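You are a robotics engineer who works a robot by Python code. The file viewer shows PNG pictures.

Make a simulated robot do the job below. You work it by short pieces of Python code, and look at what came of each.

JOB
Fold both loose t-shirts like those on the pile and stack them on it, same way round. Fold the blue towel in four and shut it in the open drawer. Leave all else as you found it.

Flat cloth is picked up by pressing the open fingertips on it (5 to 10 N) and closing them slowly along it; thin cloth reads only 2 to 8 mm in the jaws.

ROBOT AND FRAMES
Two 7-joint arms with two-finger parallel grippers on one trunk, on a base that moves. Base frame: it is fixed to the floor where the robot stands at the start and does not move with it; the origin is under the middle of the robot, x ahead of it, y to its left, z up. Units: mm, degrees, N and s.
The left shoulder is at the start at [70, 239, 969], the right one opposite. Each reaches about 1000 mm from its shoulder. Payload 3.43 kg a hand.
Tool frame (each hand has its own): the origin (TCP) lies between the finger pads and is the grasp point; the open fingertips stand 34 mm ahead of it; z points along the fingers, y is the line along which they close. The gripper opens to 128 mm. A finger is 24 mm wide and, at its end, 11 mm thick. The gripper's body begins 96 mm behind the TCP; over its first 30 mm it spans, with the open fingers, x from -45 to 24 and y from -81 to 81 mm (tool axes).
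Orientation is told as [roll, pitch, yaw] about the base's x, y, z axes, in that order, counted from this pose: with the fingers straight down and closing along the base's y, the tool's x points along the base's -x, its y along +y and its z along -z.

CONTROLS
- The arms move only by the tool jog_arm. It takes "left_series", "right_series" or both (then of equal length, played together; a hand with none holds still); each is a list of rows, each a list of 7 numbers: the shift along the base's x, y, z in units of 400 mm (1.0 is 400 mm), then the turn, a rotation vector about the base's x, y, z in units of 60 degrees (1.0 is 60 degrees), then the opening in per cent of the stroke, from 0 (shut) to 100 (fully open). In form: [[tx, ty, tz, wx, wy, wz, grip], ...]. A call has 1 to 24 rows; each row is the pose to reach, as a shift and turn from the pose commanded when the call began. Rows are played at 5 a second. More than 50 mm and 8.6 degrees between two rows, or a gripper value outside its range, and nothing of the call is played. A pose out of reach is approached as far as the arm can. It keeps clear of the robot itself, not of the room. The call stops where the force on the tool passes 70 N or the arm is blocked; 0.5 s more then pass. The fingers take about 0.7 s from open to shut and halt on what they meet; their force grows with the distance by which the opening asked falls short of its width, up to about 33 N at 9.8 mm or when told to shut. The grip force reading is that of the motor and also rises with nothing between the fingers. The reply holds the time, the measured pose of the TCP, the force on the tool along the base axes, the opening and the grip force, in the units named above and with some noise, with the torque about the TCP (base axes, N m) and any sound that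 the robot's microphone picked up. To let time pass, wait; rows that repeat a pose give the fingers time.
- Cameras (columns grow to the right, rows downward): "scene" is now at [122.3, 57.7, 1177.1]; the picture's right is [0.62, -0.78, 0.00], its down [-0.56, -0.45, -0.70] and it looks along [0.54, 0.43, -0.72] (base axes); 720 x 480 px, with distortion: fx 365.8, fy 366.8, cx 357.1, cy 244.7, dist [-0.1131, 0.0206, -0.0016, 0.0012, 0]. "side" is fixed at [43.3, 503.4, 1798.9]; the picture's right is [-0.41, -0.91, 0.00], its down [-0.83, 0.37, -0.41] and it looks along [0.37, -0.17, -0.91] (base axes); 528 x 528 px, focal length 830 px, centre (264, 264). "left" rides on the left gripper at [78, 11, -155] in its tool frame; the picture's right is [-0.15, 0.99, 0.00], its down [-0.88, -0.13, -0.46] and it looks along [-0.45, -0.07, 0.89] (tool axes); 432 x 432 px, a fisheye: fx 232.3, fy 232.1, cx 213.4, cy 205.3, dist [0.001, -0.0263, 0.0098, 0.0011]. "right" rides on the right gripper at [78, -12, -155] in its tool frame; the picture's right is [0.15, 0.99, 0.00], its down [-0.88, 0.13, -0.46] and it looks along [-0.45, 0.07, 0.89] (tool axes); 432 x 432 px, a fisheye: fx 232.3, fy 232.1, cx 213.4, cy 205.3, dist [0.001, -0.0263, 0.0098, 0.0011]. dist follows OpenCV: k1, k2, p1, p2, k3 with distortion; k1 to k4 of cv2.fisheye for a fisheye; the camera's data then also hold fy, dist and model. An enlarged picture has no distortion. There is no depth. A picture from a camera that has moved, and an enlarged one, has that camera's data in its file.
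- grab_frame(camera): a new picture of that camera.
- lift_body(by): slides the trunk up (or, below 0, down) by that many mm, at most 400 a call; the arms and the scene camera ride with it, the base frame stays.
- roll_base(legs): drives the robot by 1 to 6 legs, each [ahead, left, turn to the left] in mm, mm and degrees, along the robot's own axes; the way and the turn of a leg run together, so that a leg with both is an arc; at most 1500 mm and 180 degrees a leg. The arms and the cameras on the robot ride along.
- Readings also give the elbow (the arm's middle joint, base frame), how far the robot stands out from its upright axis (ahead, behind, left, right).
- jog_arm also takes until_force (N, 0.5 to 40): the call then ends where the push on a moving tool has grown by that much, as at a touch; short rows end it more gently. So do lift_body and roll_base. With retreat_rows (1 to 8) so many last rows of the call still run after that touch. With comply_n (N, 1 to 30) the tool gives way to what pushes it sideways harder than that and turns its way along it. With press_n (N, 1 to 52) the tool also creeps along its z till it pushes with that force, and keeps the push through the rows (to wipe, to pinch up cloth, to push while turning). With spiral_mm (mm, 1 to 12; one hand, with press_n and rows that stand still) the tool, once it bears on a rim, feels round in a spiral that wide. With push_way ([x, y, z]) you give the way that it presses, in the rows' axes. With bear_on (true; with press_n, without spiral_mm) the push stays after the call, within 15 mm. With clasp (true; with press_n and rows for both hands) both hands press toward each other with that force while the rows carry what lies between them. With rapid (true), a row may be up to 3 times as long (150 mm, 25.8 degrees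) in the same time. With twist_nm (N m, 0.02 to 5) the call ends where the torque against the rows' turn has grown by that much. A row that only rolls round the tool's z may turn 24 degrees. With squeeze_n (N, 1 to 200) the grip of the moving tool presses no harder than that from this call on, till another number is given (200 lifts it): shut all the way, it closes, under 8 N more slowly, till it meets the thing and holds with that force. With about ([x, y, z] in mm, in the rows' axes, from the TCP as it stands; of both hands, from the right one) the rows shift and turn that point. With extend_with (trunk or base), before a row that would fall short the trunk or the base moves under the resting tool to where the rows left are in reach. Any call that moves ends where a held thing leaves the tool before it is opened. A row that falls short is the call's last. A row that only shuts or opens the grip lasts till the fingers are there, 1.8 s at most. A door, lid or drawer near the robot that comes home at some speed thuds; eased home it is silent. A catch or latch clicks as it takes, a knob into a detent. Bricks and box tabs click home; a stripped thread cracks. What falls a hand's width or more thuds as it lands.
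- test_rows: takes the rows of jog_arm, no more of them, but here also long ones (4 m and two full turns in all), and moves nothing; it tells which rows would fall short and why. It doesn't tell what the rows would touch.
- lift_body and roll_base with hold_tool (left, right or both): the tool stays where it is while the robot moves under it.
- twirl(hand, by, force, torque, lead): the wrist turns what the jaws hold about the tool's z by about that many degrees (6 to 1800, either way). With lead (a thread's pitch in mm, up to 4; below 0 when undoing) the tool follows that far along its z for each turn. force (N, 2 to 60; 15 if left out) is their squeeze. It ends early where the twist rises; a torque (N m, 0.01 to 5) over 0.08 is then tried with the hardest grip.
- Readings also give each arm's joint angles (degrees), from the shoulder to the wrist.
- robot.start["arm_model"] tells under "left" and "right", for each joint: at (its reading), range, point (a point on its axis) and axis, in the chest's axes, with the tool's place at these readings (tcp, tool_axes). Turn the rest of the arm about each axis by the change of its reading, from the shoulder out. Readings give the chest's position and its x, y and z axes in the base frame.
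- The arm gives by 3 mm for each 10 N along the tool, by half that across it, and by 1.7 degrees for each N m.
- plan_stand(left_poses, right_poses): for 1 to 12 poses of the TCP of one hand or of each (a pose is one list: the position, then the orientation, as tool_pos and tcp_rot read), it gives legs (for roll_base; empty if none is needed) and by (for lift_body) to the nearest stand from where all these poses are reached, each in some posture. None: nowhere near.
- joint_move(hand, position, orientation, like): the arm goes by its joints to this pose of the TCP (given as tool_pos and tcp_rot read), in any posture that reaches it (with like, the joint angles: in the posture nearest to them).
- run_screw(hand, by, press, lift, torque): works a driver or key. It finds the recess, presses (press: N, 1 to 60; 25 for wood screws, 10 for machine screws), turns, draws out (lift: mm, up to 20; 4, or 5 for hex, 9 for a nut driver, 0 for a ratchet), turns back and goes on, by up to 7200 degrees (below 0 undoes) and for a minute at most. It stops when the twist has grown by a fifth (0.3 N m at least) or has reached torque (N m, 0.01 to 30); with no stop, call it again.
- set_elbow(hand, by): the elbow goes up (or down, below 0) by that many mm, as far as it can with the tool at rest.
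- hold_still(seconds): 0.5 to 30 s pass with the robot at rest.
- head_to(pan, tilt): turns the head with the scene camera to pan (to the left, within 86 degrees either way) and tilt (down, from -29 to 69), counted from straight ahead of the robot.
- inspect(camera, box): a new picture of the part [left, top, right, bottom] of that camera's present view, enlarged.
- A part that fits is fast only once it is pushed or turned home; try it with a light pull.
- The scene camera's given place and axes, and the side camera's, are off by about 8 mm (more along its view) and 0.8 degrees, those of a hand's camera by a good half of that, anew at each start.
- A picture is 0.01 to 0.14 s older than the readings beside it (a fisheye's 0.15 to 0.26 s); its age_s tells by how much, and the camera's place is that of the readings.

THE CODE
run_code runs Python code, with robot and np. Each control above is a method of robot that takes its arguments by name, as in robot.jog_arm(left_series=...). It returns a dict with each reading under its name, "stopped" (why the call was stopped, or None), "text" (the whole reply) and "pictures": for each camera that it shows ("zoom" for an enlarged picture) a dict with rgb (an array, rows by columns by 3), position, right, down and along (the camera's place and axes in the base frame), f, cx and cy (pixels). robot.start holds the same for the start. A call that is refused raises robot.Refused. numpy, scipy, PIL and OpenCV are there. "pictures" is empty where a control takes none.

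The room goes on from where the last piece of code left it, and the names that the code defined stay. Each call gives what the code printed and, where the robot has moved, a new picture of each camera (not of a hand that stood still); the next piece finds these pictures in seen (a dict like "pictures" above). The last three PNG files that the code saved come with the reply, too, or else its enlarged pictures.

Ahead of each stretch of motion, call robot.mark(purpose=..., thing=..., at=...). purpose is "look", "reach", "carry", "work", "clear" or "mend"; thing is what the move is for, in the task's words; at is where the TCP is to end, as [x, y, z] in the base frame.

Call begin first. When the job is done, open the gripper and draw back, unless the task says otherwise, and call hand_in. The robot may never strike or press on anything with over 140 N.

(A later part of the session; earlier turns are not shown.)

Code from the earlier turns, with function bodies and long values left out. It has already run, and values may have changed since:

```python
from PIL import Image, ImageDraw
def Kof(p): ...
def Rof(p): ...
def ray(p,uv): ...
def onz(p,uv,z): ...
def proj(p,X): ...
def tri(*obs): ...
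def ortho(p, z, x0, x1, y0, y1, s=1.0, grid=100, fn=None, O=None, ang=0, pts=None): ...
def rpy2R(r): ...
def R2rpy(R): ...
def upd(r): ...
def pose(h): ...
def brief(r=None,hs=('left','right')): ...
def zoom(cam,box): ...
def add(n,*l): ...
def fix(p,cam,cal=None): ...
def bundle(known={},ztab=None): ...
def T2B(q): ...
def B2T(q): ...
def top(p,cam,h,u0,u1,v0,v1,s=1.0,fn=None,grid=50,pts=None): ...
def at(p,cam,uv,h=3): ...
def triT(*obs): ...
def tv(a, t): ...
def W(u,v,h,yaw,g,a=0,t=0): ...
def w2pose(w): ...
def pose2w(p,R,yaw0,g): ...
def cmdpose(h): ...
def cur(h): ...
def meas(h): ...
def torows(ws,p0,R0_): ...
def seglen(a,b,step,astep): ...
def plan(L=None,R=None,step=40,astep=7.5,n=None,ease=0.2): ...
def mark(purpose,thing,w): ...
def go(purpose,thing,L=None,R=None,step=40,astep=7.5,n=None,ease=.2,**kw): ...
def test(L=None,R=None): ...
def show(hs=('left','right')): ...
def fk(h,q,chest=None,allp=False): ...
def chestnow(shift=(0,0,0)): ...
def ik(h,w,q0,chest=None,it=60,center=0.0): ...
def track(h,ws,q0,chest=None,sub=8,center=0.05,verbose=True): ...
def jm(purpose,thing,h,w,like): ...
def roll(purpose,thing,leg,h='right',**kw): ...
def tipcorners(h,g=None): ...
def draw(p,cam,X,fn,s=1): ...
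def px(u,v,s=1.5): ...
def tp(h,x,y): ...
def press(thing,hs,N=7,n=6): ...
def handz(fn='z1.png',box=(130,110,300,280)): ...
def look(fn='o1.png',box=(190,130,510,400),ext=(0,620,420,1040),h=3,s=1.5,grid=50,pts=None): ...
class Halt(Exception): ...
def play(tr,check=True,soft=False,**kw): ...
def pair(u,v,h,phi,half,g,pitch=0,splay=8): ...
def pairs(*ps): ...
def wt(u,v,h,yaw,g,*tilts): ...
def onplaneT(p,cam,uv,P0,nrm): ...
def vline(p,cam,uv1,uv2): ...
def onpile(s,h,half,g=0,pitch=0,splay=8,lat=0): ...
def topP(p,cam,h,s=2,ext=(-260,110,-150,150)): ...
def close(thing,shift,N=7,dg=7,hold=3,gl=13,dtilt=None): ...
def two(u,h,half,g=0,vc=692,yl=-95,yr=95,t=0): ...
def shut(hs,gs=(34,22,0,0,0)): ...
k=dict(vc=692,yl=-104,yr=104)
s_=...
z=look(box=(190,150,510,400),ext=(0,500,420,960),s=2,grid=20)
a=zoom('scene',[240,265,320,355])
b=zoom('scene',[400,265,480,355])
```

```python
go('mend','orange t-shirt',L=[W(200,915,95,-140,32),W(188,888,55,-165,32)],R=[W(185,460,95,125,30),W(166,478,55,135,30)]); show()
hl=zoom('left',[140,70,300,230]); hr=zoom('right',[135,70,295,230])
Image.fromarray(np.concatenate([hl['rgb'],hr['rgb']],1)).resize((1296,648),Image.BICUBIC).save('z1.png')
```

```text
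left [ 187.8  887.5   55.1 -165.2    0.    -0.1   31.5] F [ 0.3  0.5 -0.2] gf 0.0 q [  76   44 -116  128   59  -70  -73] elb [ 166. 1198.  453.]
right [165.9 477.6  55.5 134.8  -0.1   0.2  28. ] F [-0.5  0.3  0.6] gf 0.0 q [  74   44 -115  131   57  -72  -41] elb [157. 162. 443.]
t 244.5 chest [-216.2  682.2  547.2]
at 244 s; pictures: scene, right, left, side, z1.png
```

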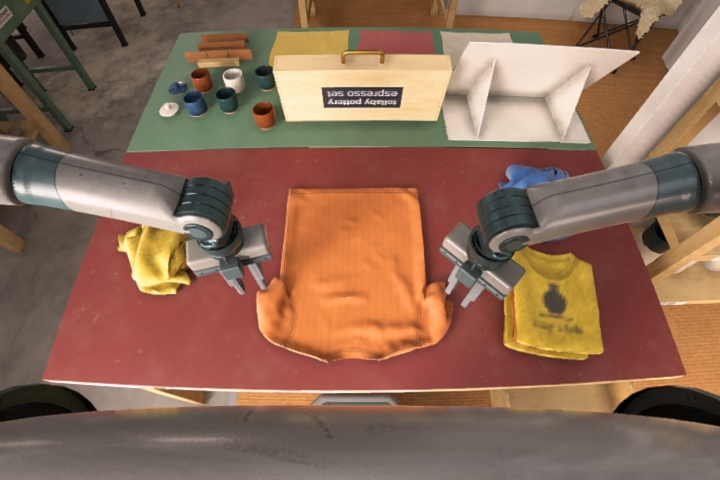

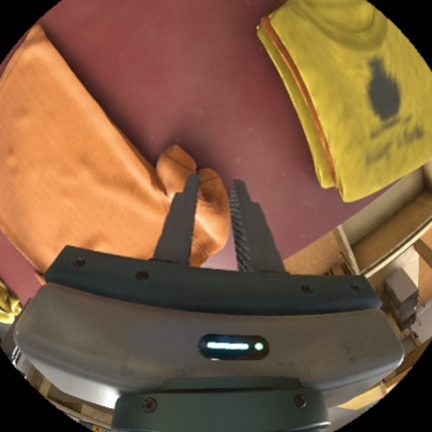

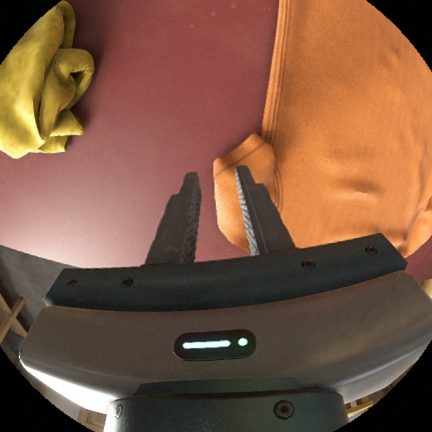

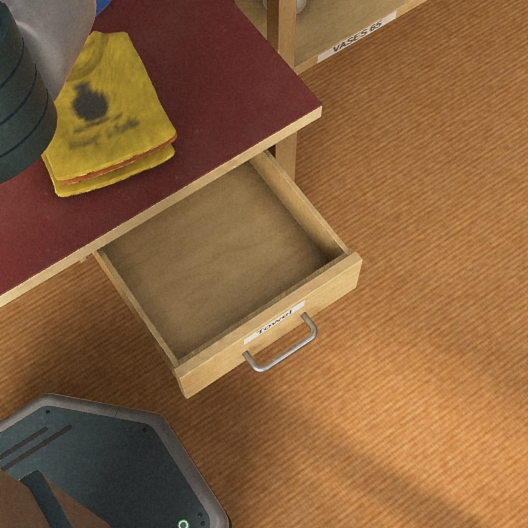

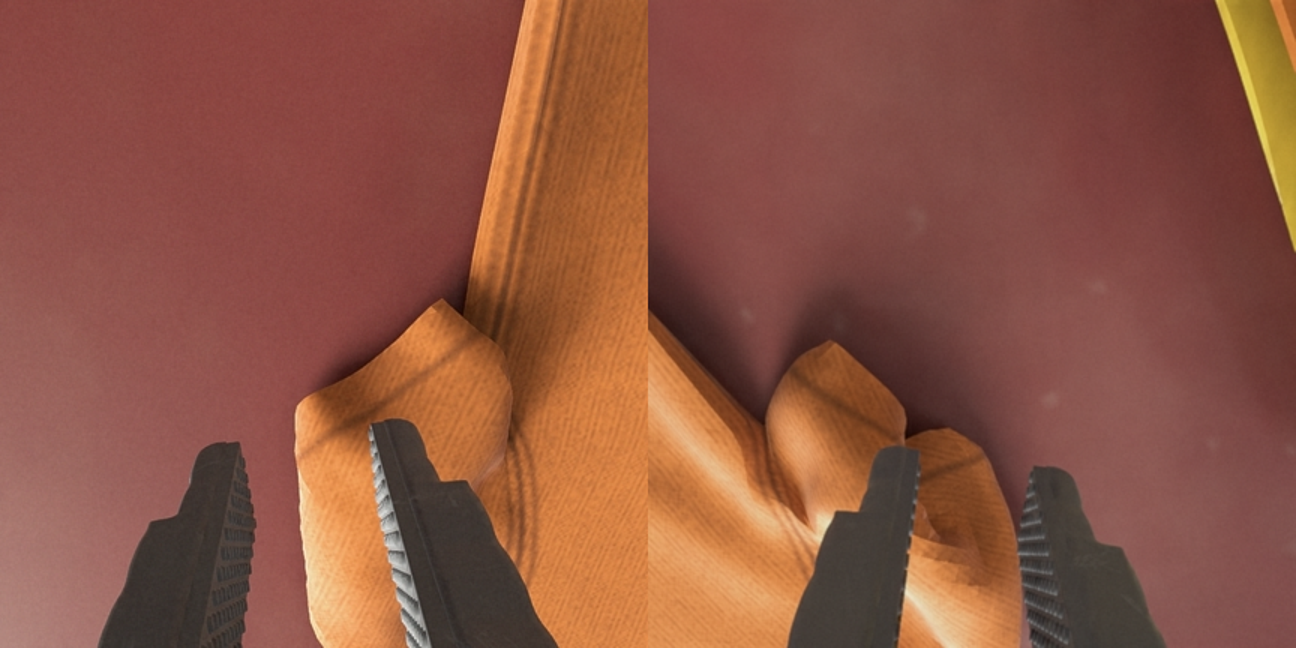

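```python
print(triT((a,'scene',(246,141)),(hl,'left',px(298,403))), triT((a,'scene',(340,65)),(hl,'left',px(441,299))))
print(triT((b,'scene',(409,184)),(hr,'right',px(946-648,428))), triT((b,'scene',(378,91)),(hr,'right',px(833-648,341))))
```

```text
(array([193.4, 889.7,  12.9]), [0.7, 0.7]) (array([227.2, 854.4,  13. ]), [0.6, 0.6])
(array([174.6, 481.8,   7.3]), [1.4, 1.4]) (array([215.2, 490.8,   8.8]), [0.0, 0.0])
at 244 s; pictures: none, as the robot has not moved
```

```python
go('mend','orange t-shirt',L=[W(180,882,25,-172,30),W(179,880,9,-172,30)],R=[W(163,481,25,100,28),W(163,481,8,95,28)])
press('orange t-shirt',('left','right'),N=6,n=4)
close('orange t-shirt',{'left':(0,-5),'right':(-7,0)},N=6,hold=1); show()
go('mend','orange t-shirt',L=[W(178,882,20,-170,0),W(165,905,45,-155,0),W(150,922,30,-145,0)],R=[W(155,478,20,97,0),W(145,462,45,108,0),W(130,448,30,118,0)],step=20); show()
z=look(box=(190,150,510,400),ext=(0,500,400,980),s=1.8,grid=20); handz('z1.png',(120,80,320,280))
```

```text
left [ 178.4  875.1    4.3 -172.3   -0.2   -0.2    3.8] F [0.6 2.8 6.9] gf 4.2 q [  71   41 -118  124   53  -67  -78] elb [ 171. 1179.  420.]
right [157.7 481.3   2.5  95.2   0.3  -0.2   4.2] F [ 1.5 -0.3  6.4] gf 5.7 q [  63   44 -109  126   50  -73   -4] elb [134. 163. 385.]
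t 248.6 chest [-216.8  682.1  547.4]
left [ 150.2  920.7   31.  -145.1    0.3    0.3    3.8] F [ 0.6 -1.4  0.3] gf 4.4 q [  69   50 -114  131   52  -71  -55] elb [ 123. 1231.  426.]
right [128.6 447.8  30.4 117.7  -0.3   0.2   4. ] F [-0.2  1.5  0.3] gf 5.8 q [  68   50 -114  134   50  -73  -25] elb [118. 133. 417.]
t 250.3 chest [-216.5  681.9  547.3]
at 251 s; pictures: scene, right, left, side, o1.png, z1.png
```

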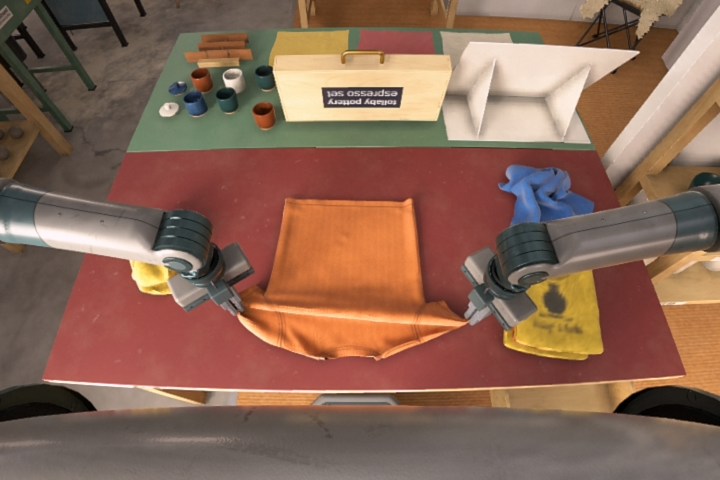

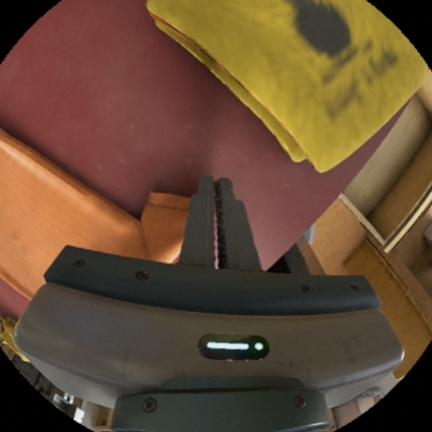

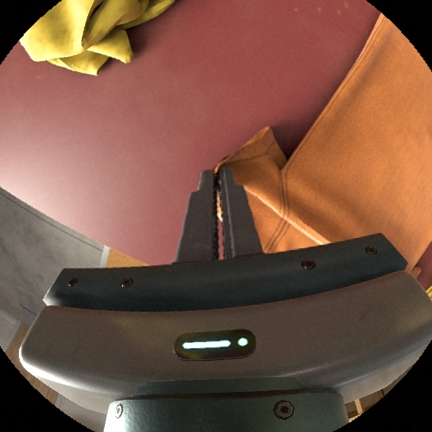

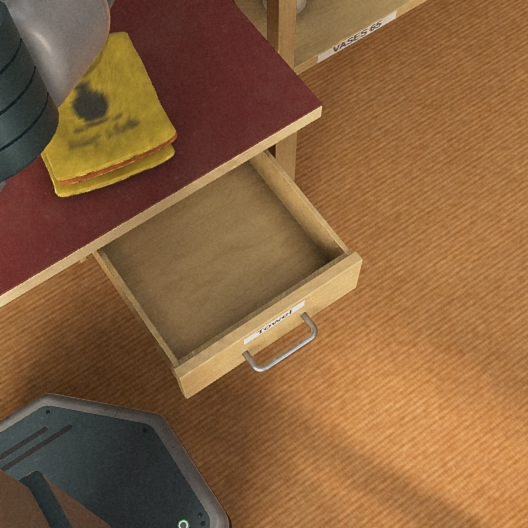

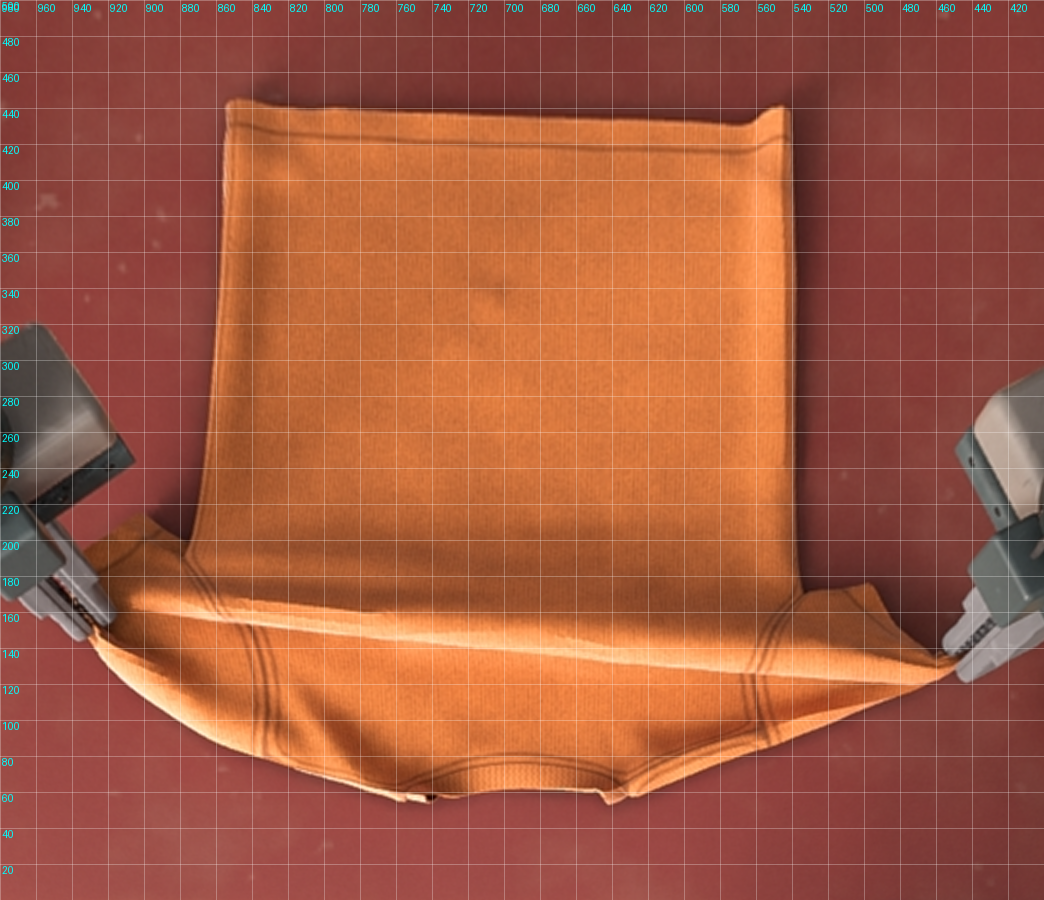

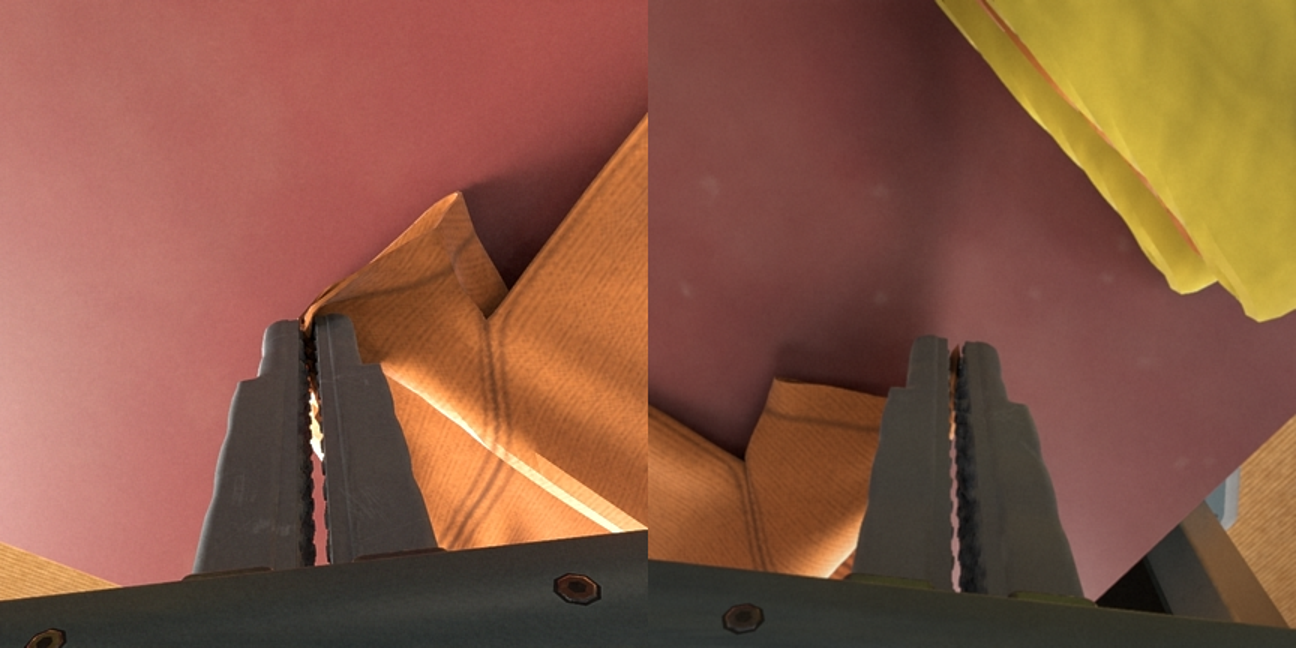

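```python
go('mend','orange t-shirt',L=[W(150,917,9,-145,0),W(150,918,9,-145,18),W(140,936,10,-145,20),W(170,935,60,-150,26),W(380,870,110,-175,30)],
   R=[W(130,452,9,118,0),W(130,451,9,118,18),W(116,440,10,118,20),W(160,450,60,130,26),W(380,520,110,175,30)],step=35); show()
z=look(box=(190,150,510,400),ext=(0,500,400,980),s=1.8,grid=20)
```

```text
left [ 380.2  869.   110.2 -174.7    0.3    0.4   30.5] F [ 0.3  0.5 -0.6] gf 0.0 q [  84   35 -108   98   82  -70 -109] elb [ 217. 1141.  499.]
right [378.5 520.1 110.4 174.8  -0.1  -0.4  30.5] F [-0.6 -0.1 -0.3] gf 0.0 q [  87   31 -111   98   83  -68 -106] elb [228. 244. 509.]
t 253.8 chest [-214.7  682.2  547.9]
at 254 s; pictures: scene, right, left, side, o1.png
```

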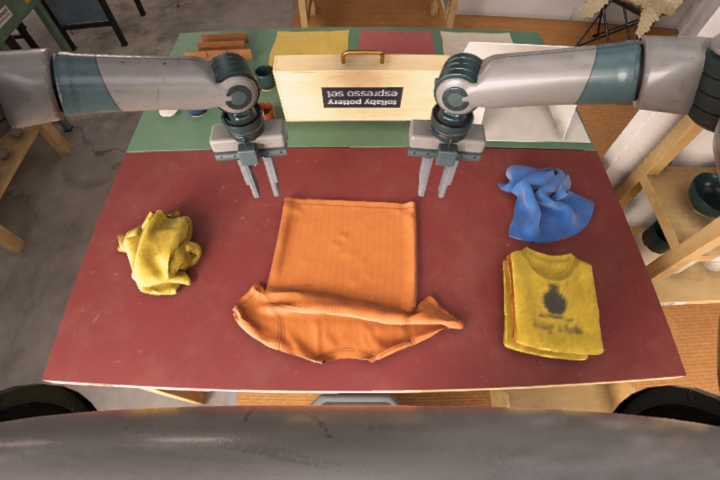

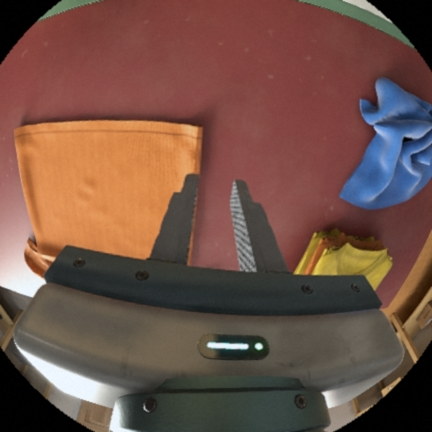

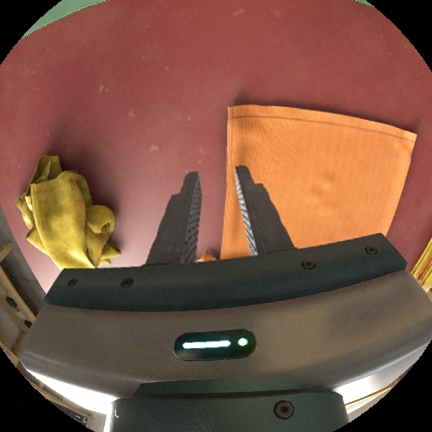

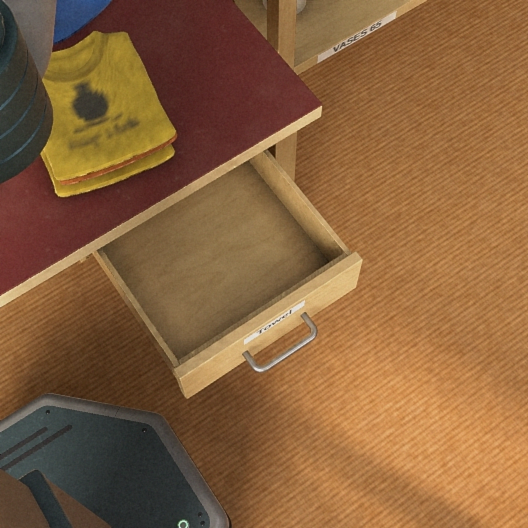

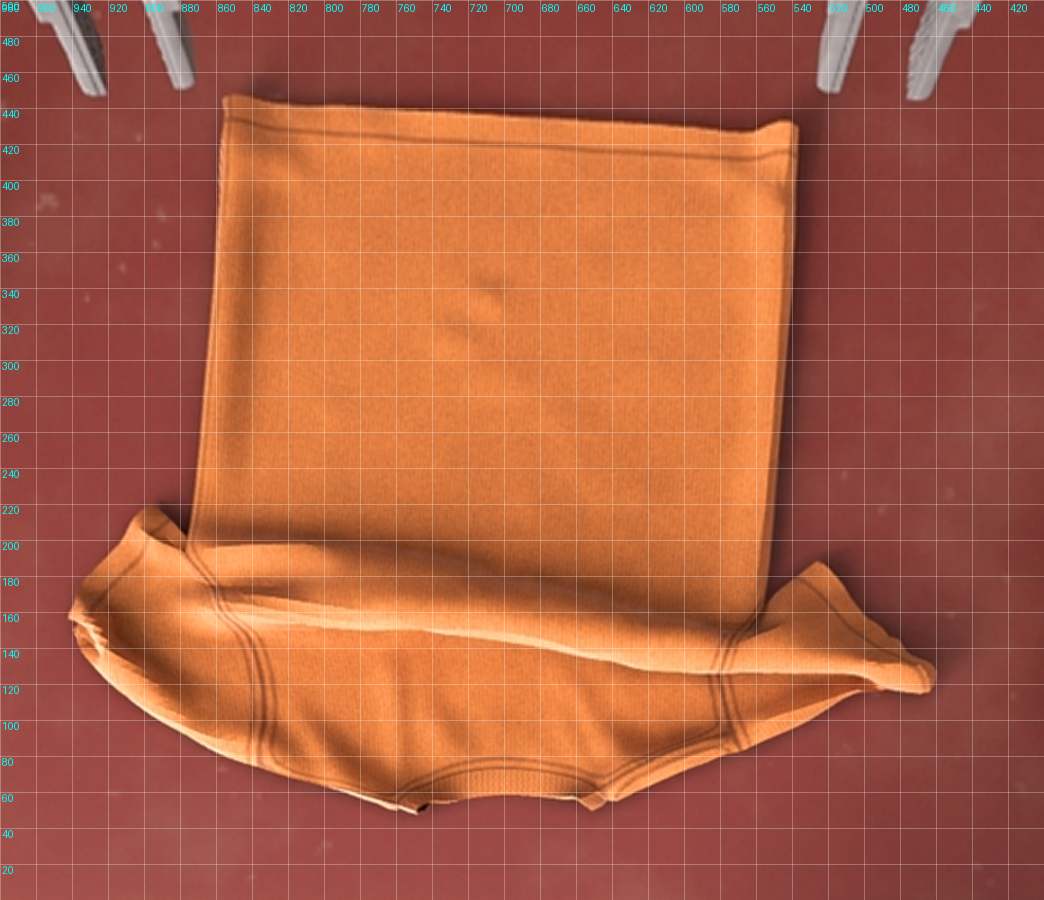

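```python
go('mend','orange t-shirt',L=[W(424,843,40,-182,30),W(427,840,8,-182,30,-90,1)],R=[W(408,551,40,178,30),W(411,555,8,178,30,90,1)])
press('orange t-shirt',('left','right'),N=7,n=4)
close('orange t-shirt',{'left':(0,-11),'right':(0,11)},N=7,hold=1); show()
go('mend','orange t-shirt',L=[W(431,829,12,-182,0),W(460,830,16,-181,0),W(484,832,9,-180,0)],R=[W(416,566,12,178,0),W(453,567,16,179,0),W(484,569,9,180,0)],step=22); show()
z=look(box=(190,130,510,400),ext=(0,540,400,980),s=1.8,grid=20)
```

```text
left [ 428.   828.3    2.8 -181.7   -0.8   -0.2    4. ] F [0.9 2.1 6.2] gf 5.8 q [  75   24 -109   77   81  -62 -124] elb [ 238. 1066.  429.]
right [410.5 565.1   2.8 177.9   0.9  -0.5   3.5] F [-0.2 -2.2  6.4] gf 4.4 q [  76   21 -112   80   81  -60 -114] elb [243. 313. 436.]
t 257.4 chest [-215.6  682.   548.1]
left [ 482.9  832.4    8.1 -180.2   -0.1    0.4    3.8] F [-0.5 -0.   0. ] gf 4.0 q [  74   19 -106   63   86  -65 -133] elb [ 248. 1031.  423.]
right [483.1 569.7   7.7 179.7  -0.1   0.2   3.2] F [-0.8  0.2  0.1] gf 3.2 q [  75   14 -108   60   87  -64 -131] elb [253. 365. 425.]
t 258.9 chest [-213.9  682.2  548.1]
at 259 s; pictures: scene, right, left, side, o1.png
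```

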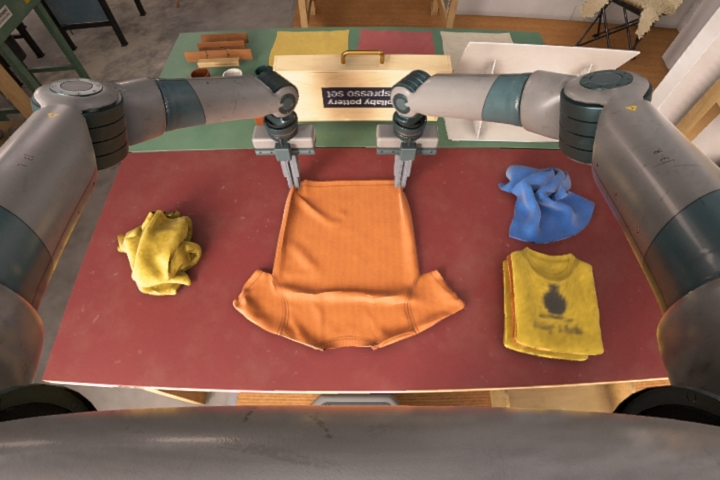

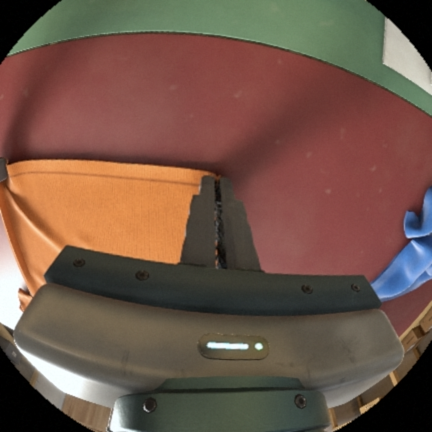

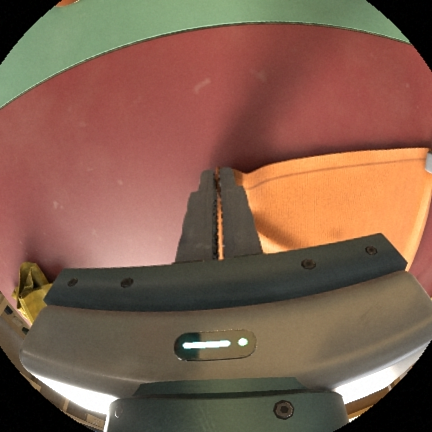

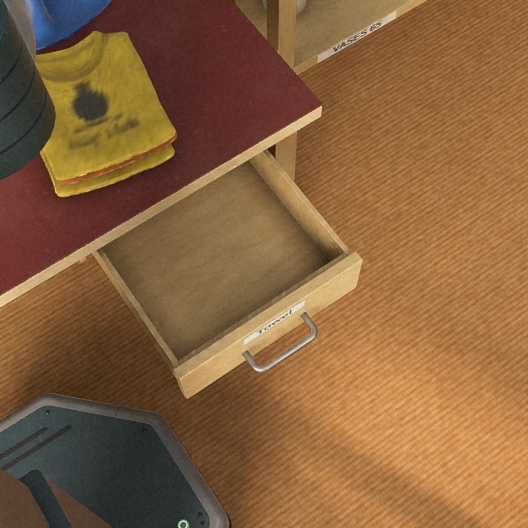

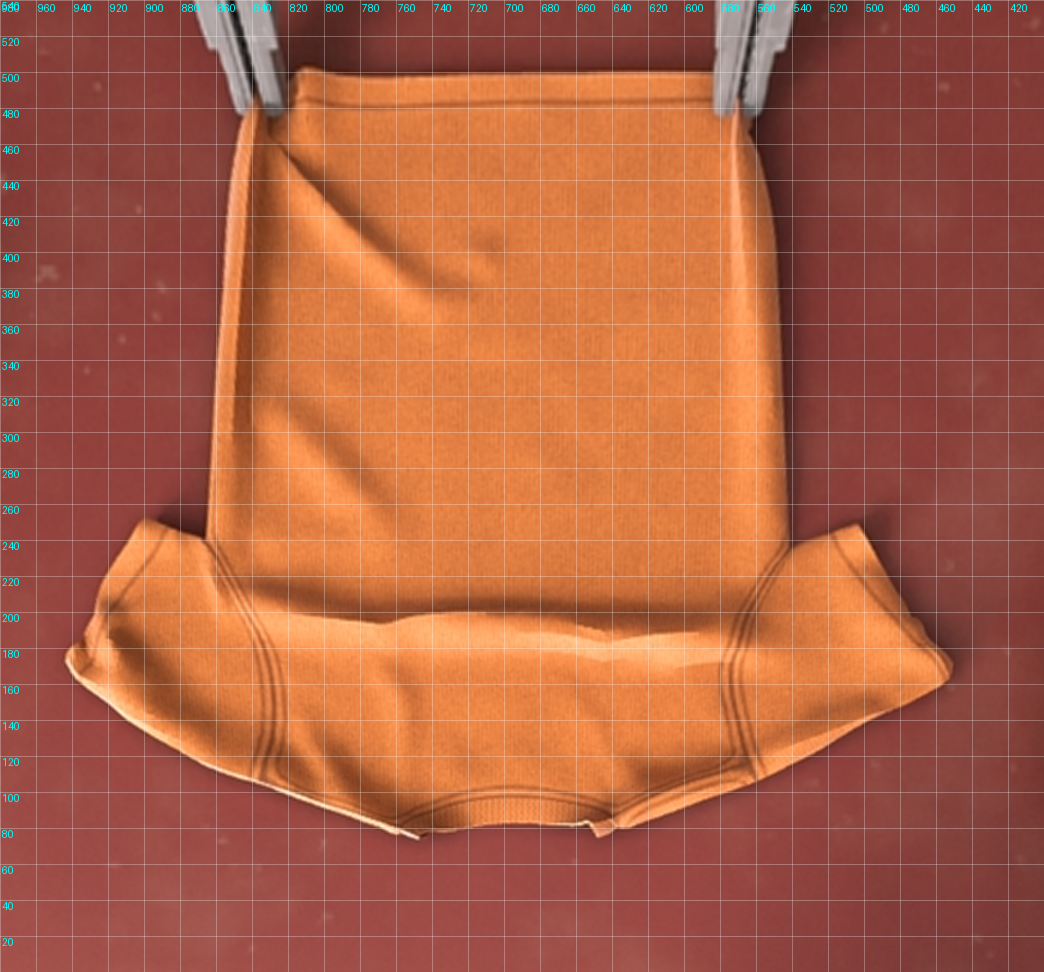

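```python
nin=np.array([-0.555,0.83]); an=np.degrees(np.arctan2(nin[1],nin[0])); c=np.array([193,466.5])+nin*14
Lw=[W(483,833,8,-180,18),W(483,858,9,-180,20),W(450,845,55,-175,30),W(280,620,95,-155,30,-90,6),W(*(c+[3,10]),45,-146.3,30,-90,3),W(*c,9,-146.3,30,an,3)]
go('reach','orange t-shirt',L=Lw); 
press('orange t-shirt',('left',),N=7,n=4)
close('orange t-shirt',{'left':nin*12},N=7,hold=1); show()
handz('z1.png',(150,110,290,250))
```

```text
left [ 178.   486.9    2.5 -146.4    2.4    2.1    4.8] F [ 1.4 -1.5  6.5] gf 4.6 q [  67  -13 -110   83   71  -76  -44] elb [225. 796. 375.]
right [483.2 568.8   7.3 179.7  -0.1   0.    3.2] F [-0.5  0.1  0.2] gf 3.5 q [  75   14 -108   60   87  -64 -131] elb [254. 366. 424.]
t 265.8 chest [-215.   680.5  547.9]
at 266 s; pictures: scene, left, side, z1.png
```

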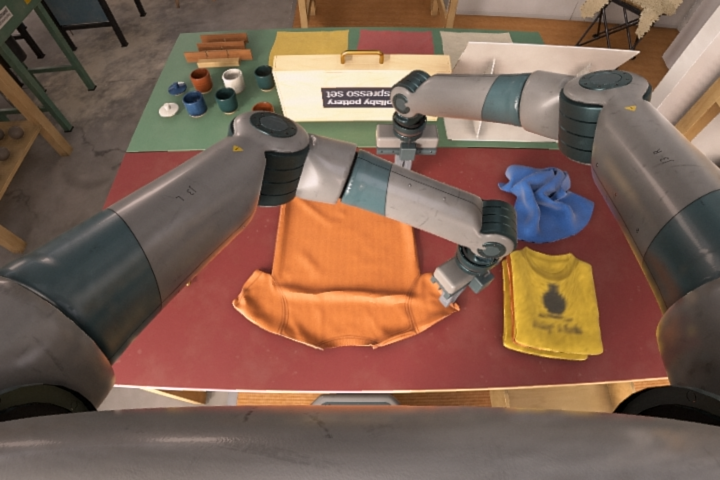

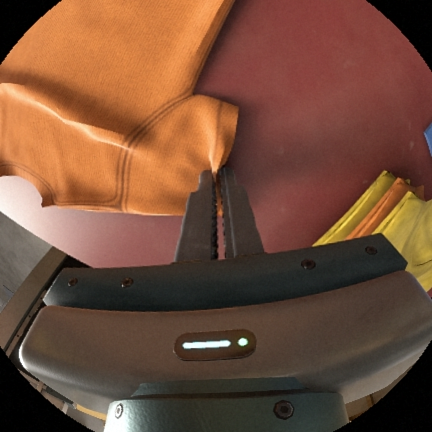

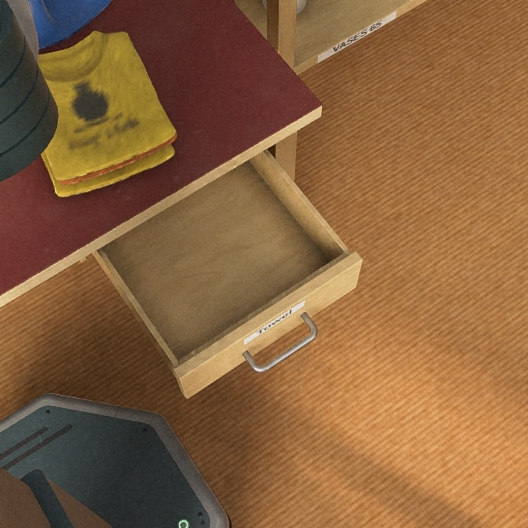

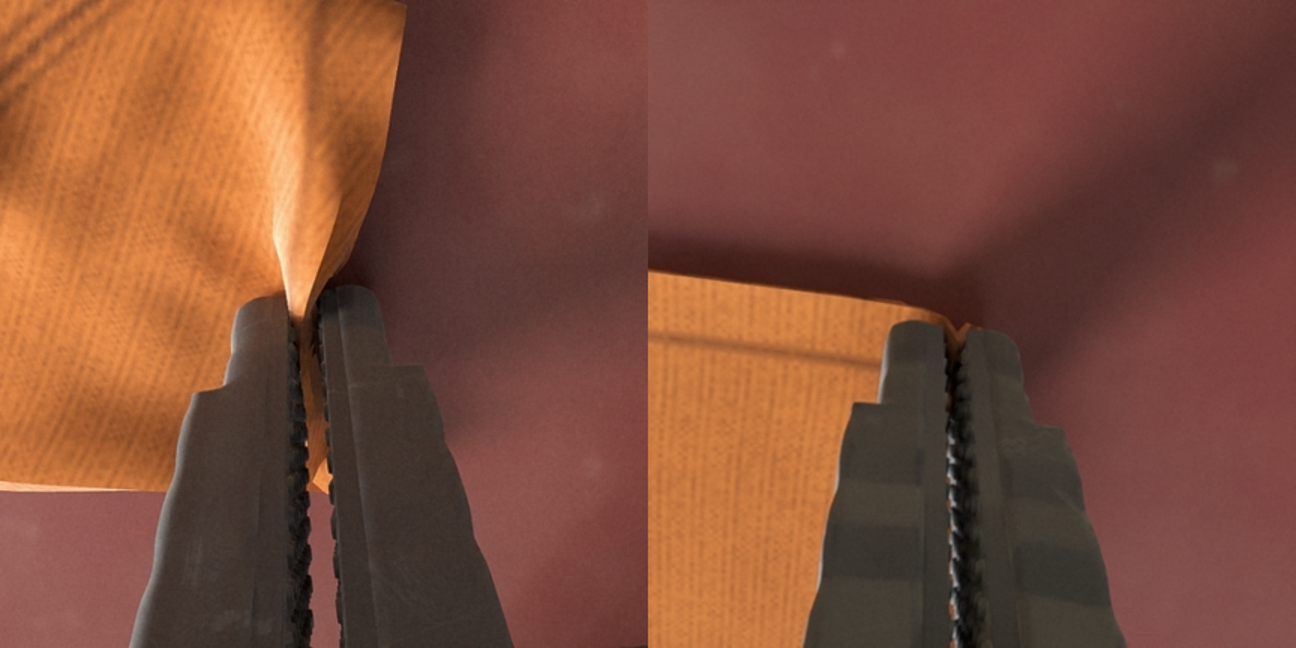

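```python
Lw=[W(177,505,45,-150,0,124,2),W(176,560,96,-166,0),W(176,635,106,-186,0),W(176,705,68,-205,0),W(176,736,15,-213,0)]
Rw=[W(483,576,26,180,0),W(483,598,48,180,0),W(483,625,55,180,0),W(483,646,40,180,0),W(483,654,13,180,0)]
go('work','orange t-shirt',L=Lw,R=Rw,step=30); show()
z=look(box=(190,130,510,400),ext=(0,540,400,980),s=1.8,grid=20); handz('z1.png',(100,60,330,290))
```

```text
left [ 175.6  738.7   13.7 -213.1   -0.2   -0.1    3. ] F [0.5 0.3 0.2] gf 33.0 q [  78   18 -124  119   59  -65 -101] elb [ 254. 1027.  439.]
right [482.6 655.   12.5 179.7  -0.1   0.    3.2] F [-0.7 -0.1  1.6] gf 3.6 q [  75    4 -108   53   88  -66 -129] elb [260. 438. 420.]
t 269.2 chest [-214.7  682.3  547.8]
at 269 s; pictures: scene, right, left, side, o1.png, z1.png
```

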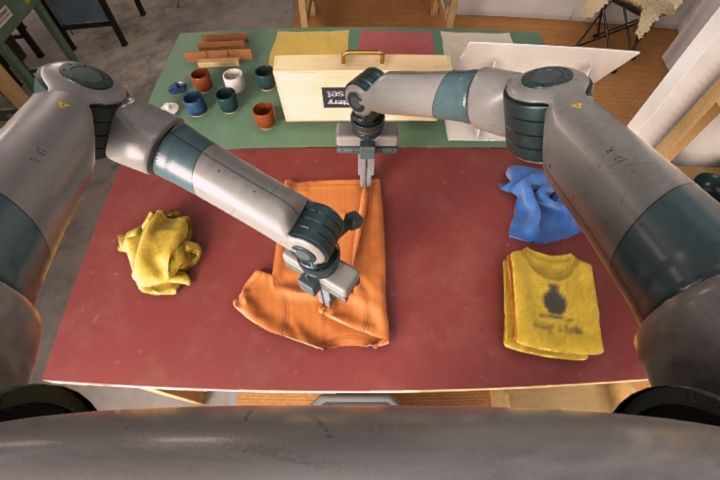

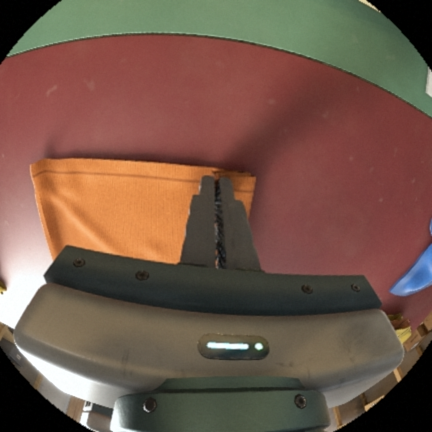

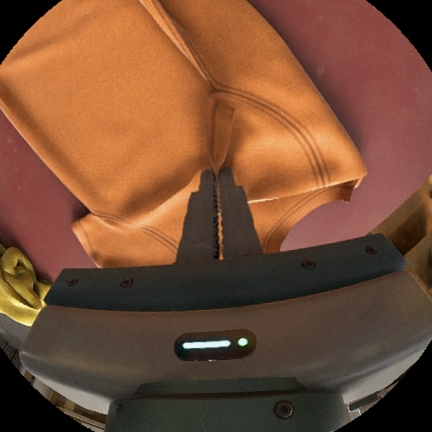

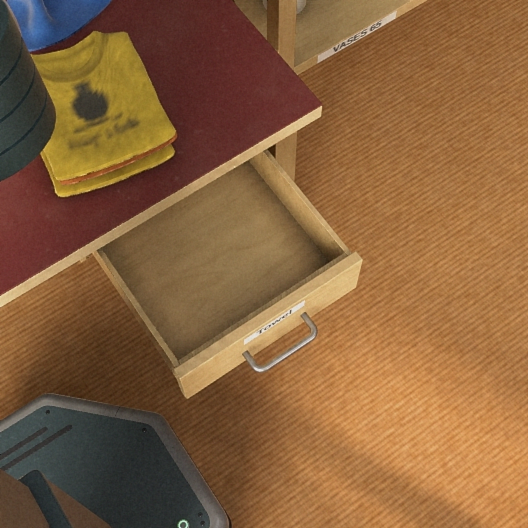

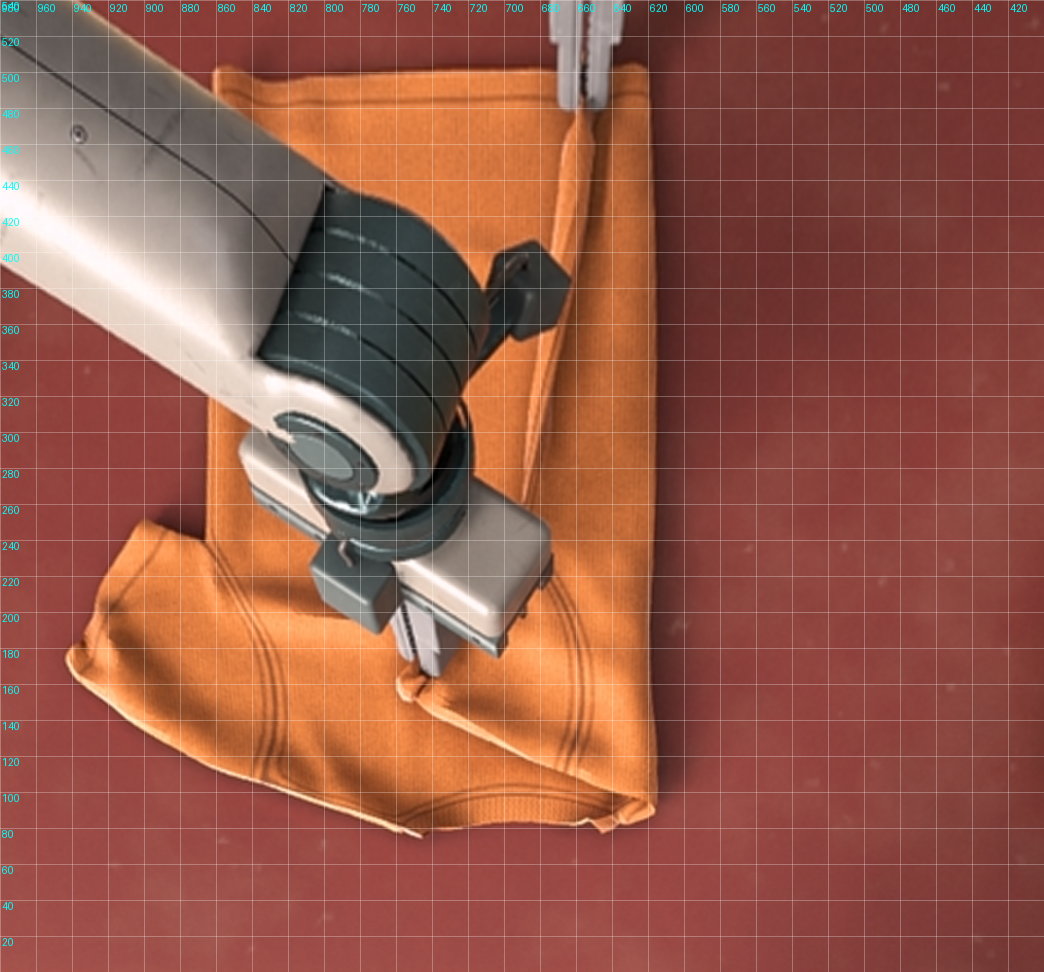

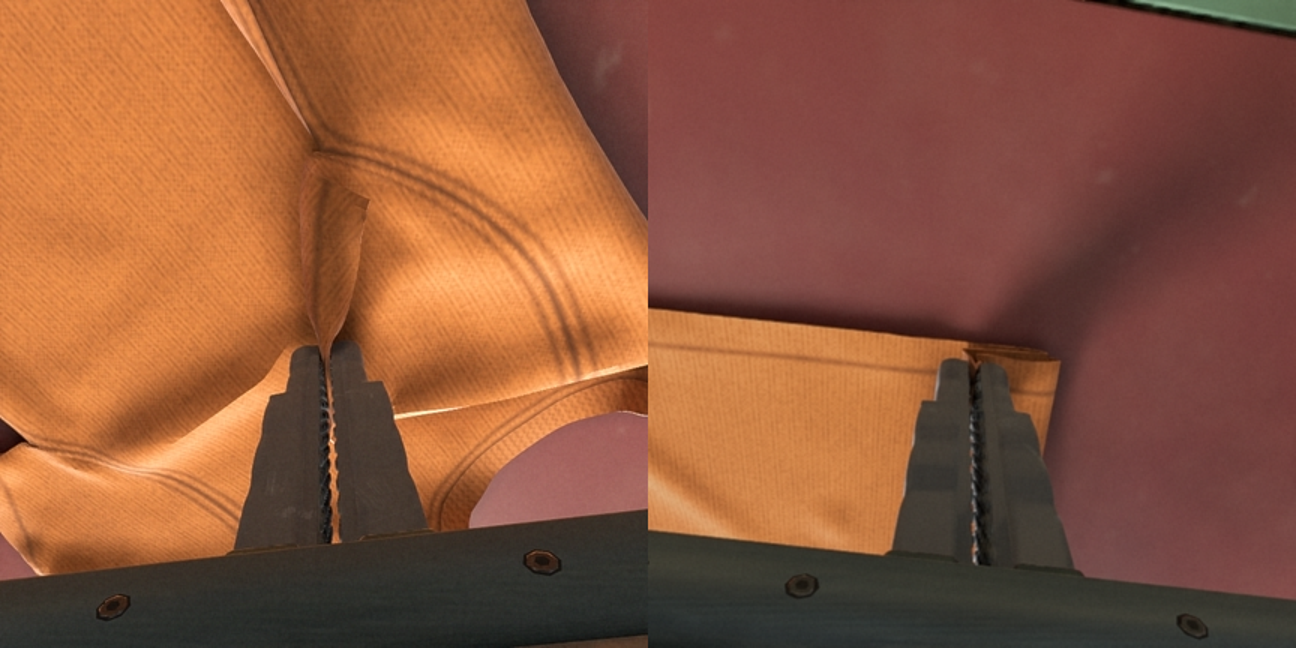

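```python
Lw=[W(176,739,14,-213,16),W(186,754,15,-213,16),W(194,766,16,-213,16),W(215,795,65,-205,24),W(340,910,120,-190,30),W(460,880,100,-180,30),W(483,852,70,-180,30)]
Rw=[W(483,655,13,180,16),W(483,672,14,180,16),W(483,688,15,180,16),W(470,680,65,178,24),W(350,630,120,168,30),W(220,760,110,156,30),W(190,900,70,152,30,90,4)]
go('clear','orange t-shirt',L=Lw,R=Rw,step=38); show()
hl=zoom('left',[130,70,330,270]); hr=zoom('right',[115,70,315,270])
Image.fromarray(np.concatenate([np.array(top(hl,'left',5,420,540,780,900,4,None,10)),np.array(top(hr,'right',5,140,260,860,980,4,None,10))],1)).save('o2.png')
z=look(box=(190,130,510,400),ext=(0,540,400,980),s=1.5,grid=20)
```

```text
left [ 482.9  851.1   69.7 -180.2   -0.2    0.    30. ] F [-0.1  0.5  0.1] gf 0.1 q [  85   22 -115   71   94  -62 -131] elb [ 255. 1055.  492.]
right [189.3 901.6  68.9 152.1   4.2   0.3  30.2] F [-0.6 -0.5  0.3] gf 0.0 q [  76  -12 -108   90   74  -71  -46] elb [245. 561. 431.]
t 274.5 chest [-214.5  683.8  547.9]
at 274 s; pictures: scene, right, left, side, o2.png, o1.png
```

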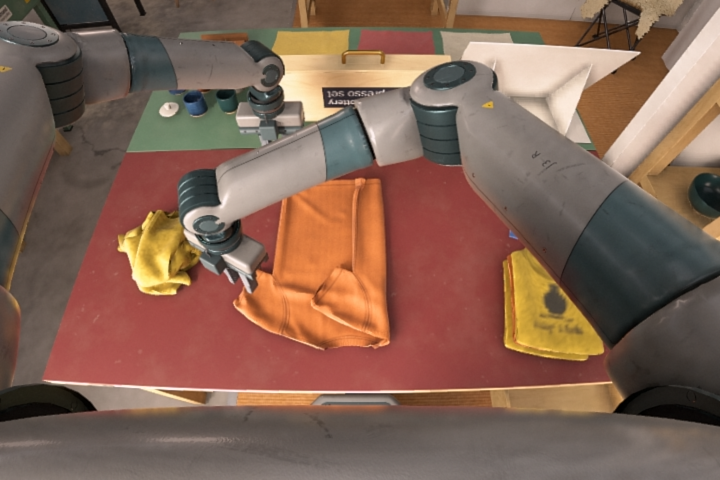

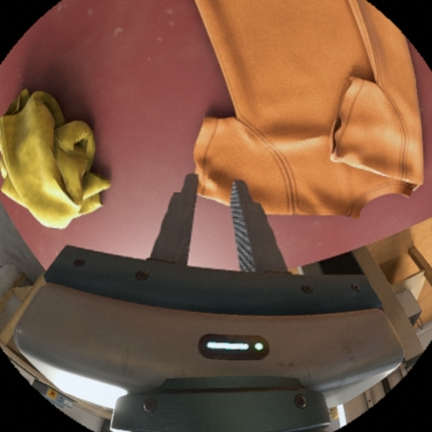

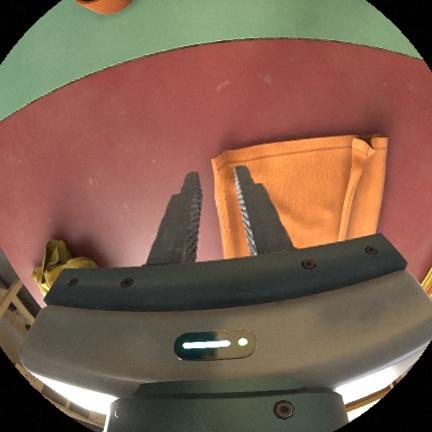

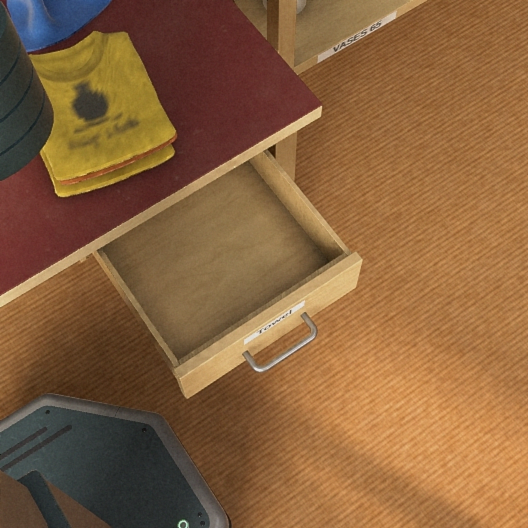

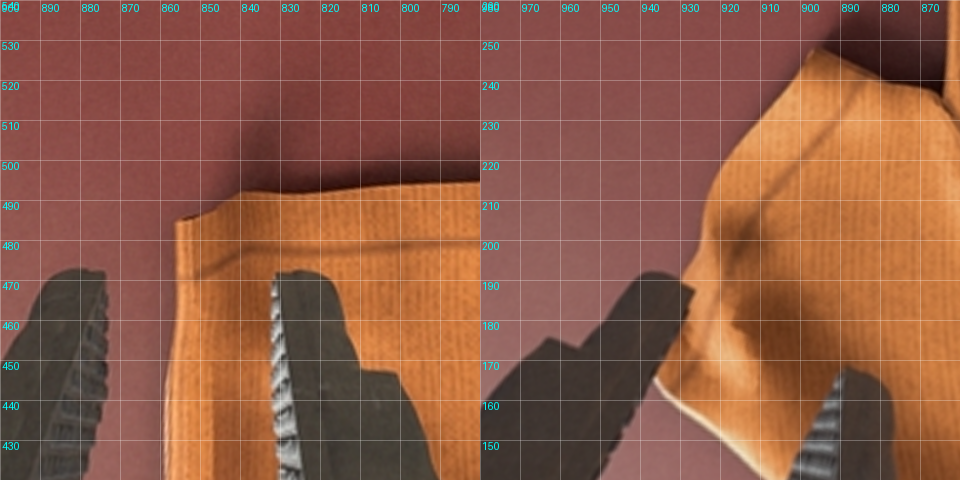

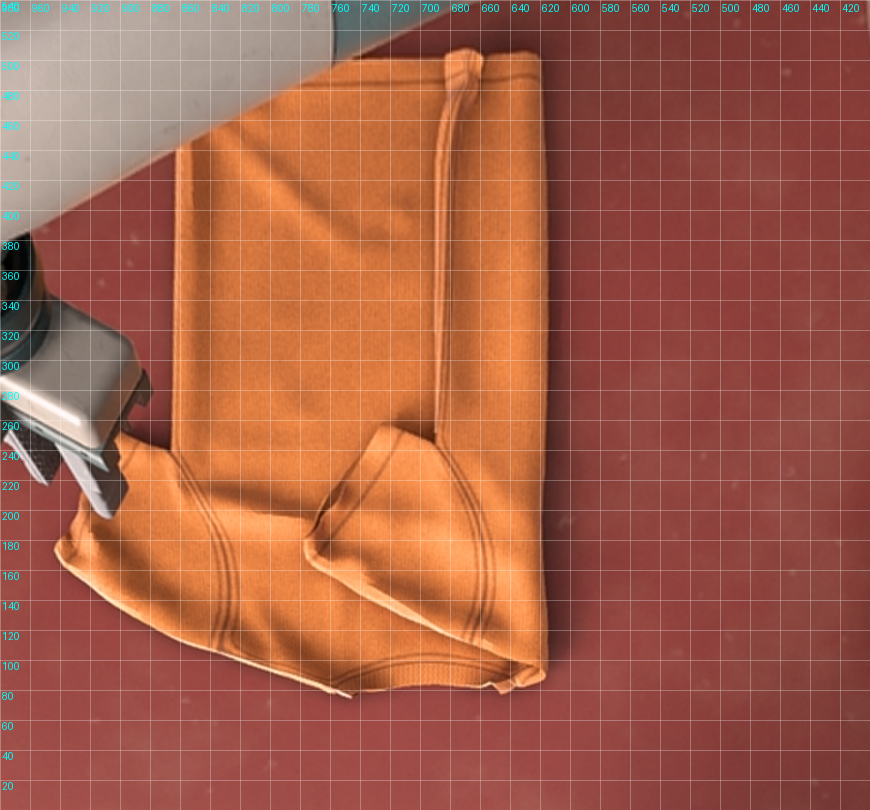

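```python
nin=np.array([-0.42,-0.907]); an=np.degrees(np.arctan2(nin[1],nin[0])); c=np.array([194,926])+nin*14
go('reach','orange t-shirt',L=[W(478,846,30,-180,30),W(477,843,8,-180,30,-90,1)],R=[W(*c,32,155,30,an,1),W(*c,9,155,30,an,2.5)],step=25)
press('orange t-shirt',('left','right'),N=7,n=4)
close('orange t-shirt',{'left':(0,-12),'right':nin*12},N=7,hold=1); show()
handz('z1.png',(150,110,290,250))
```

```text
left [ 478.4  829.9    2.7 -180.    -1.    -0.2    3.8] F [-0.5  2.   7.2] gf 33.0 q [  78   18 -115   64   93  -58 -132] elb [ 255. 1026.  443.]
right [182.5 904.1   2.6 155.   -2.    1.3   4.2] F [0.8 1.8 6.1] gf 6.2 q [  70  -18 -113   78   75  -72  -54] elb [219. 599. 391.]
t 279.9 chest [-215.9  683.8  547.6]
at 280 s; pictures: scene, right, left, side, z1.png
```

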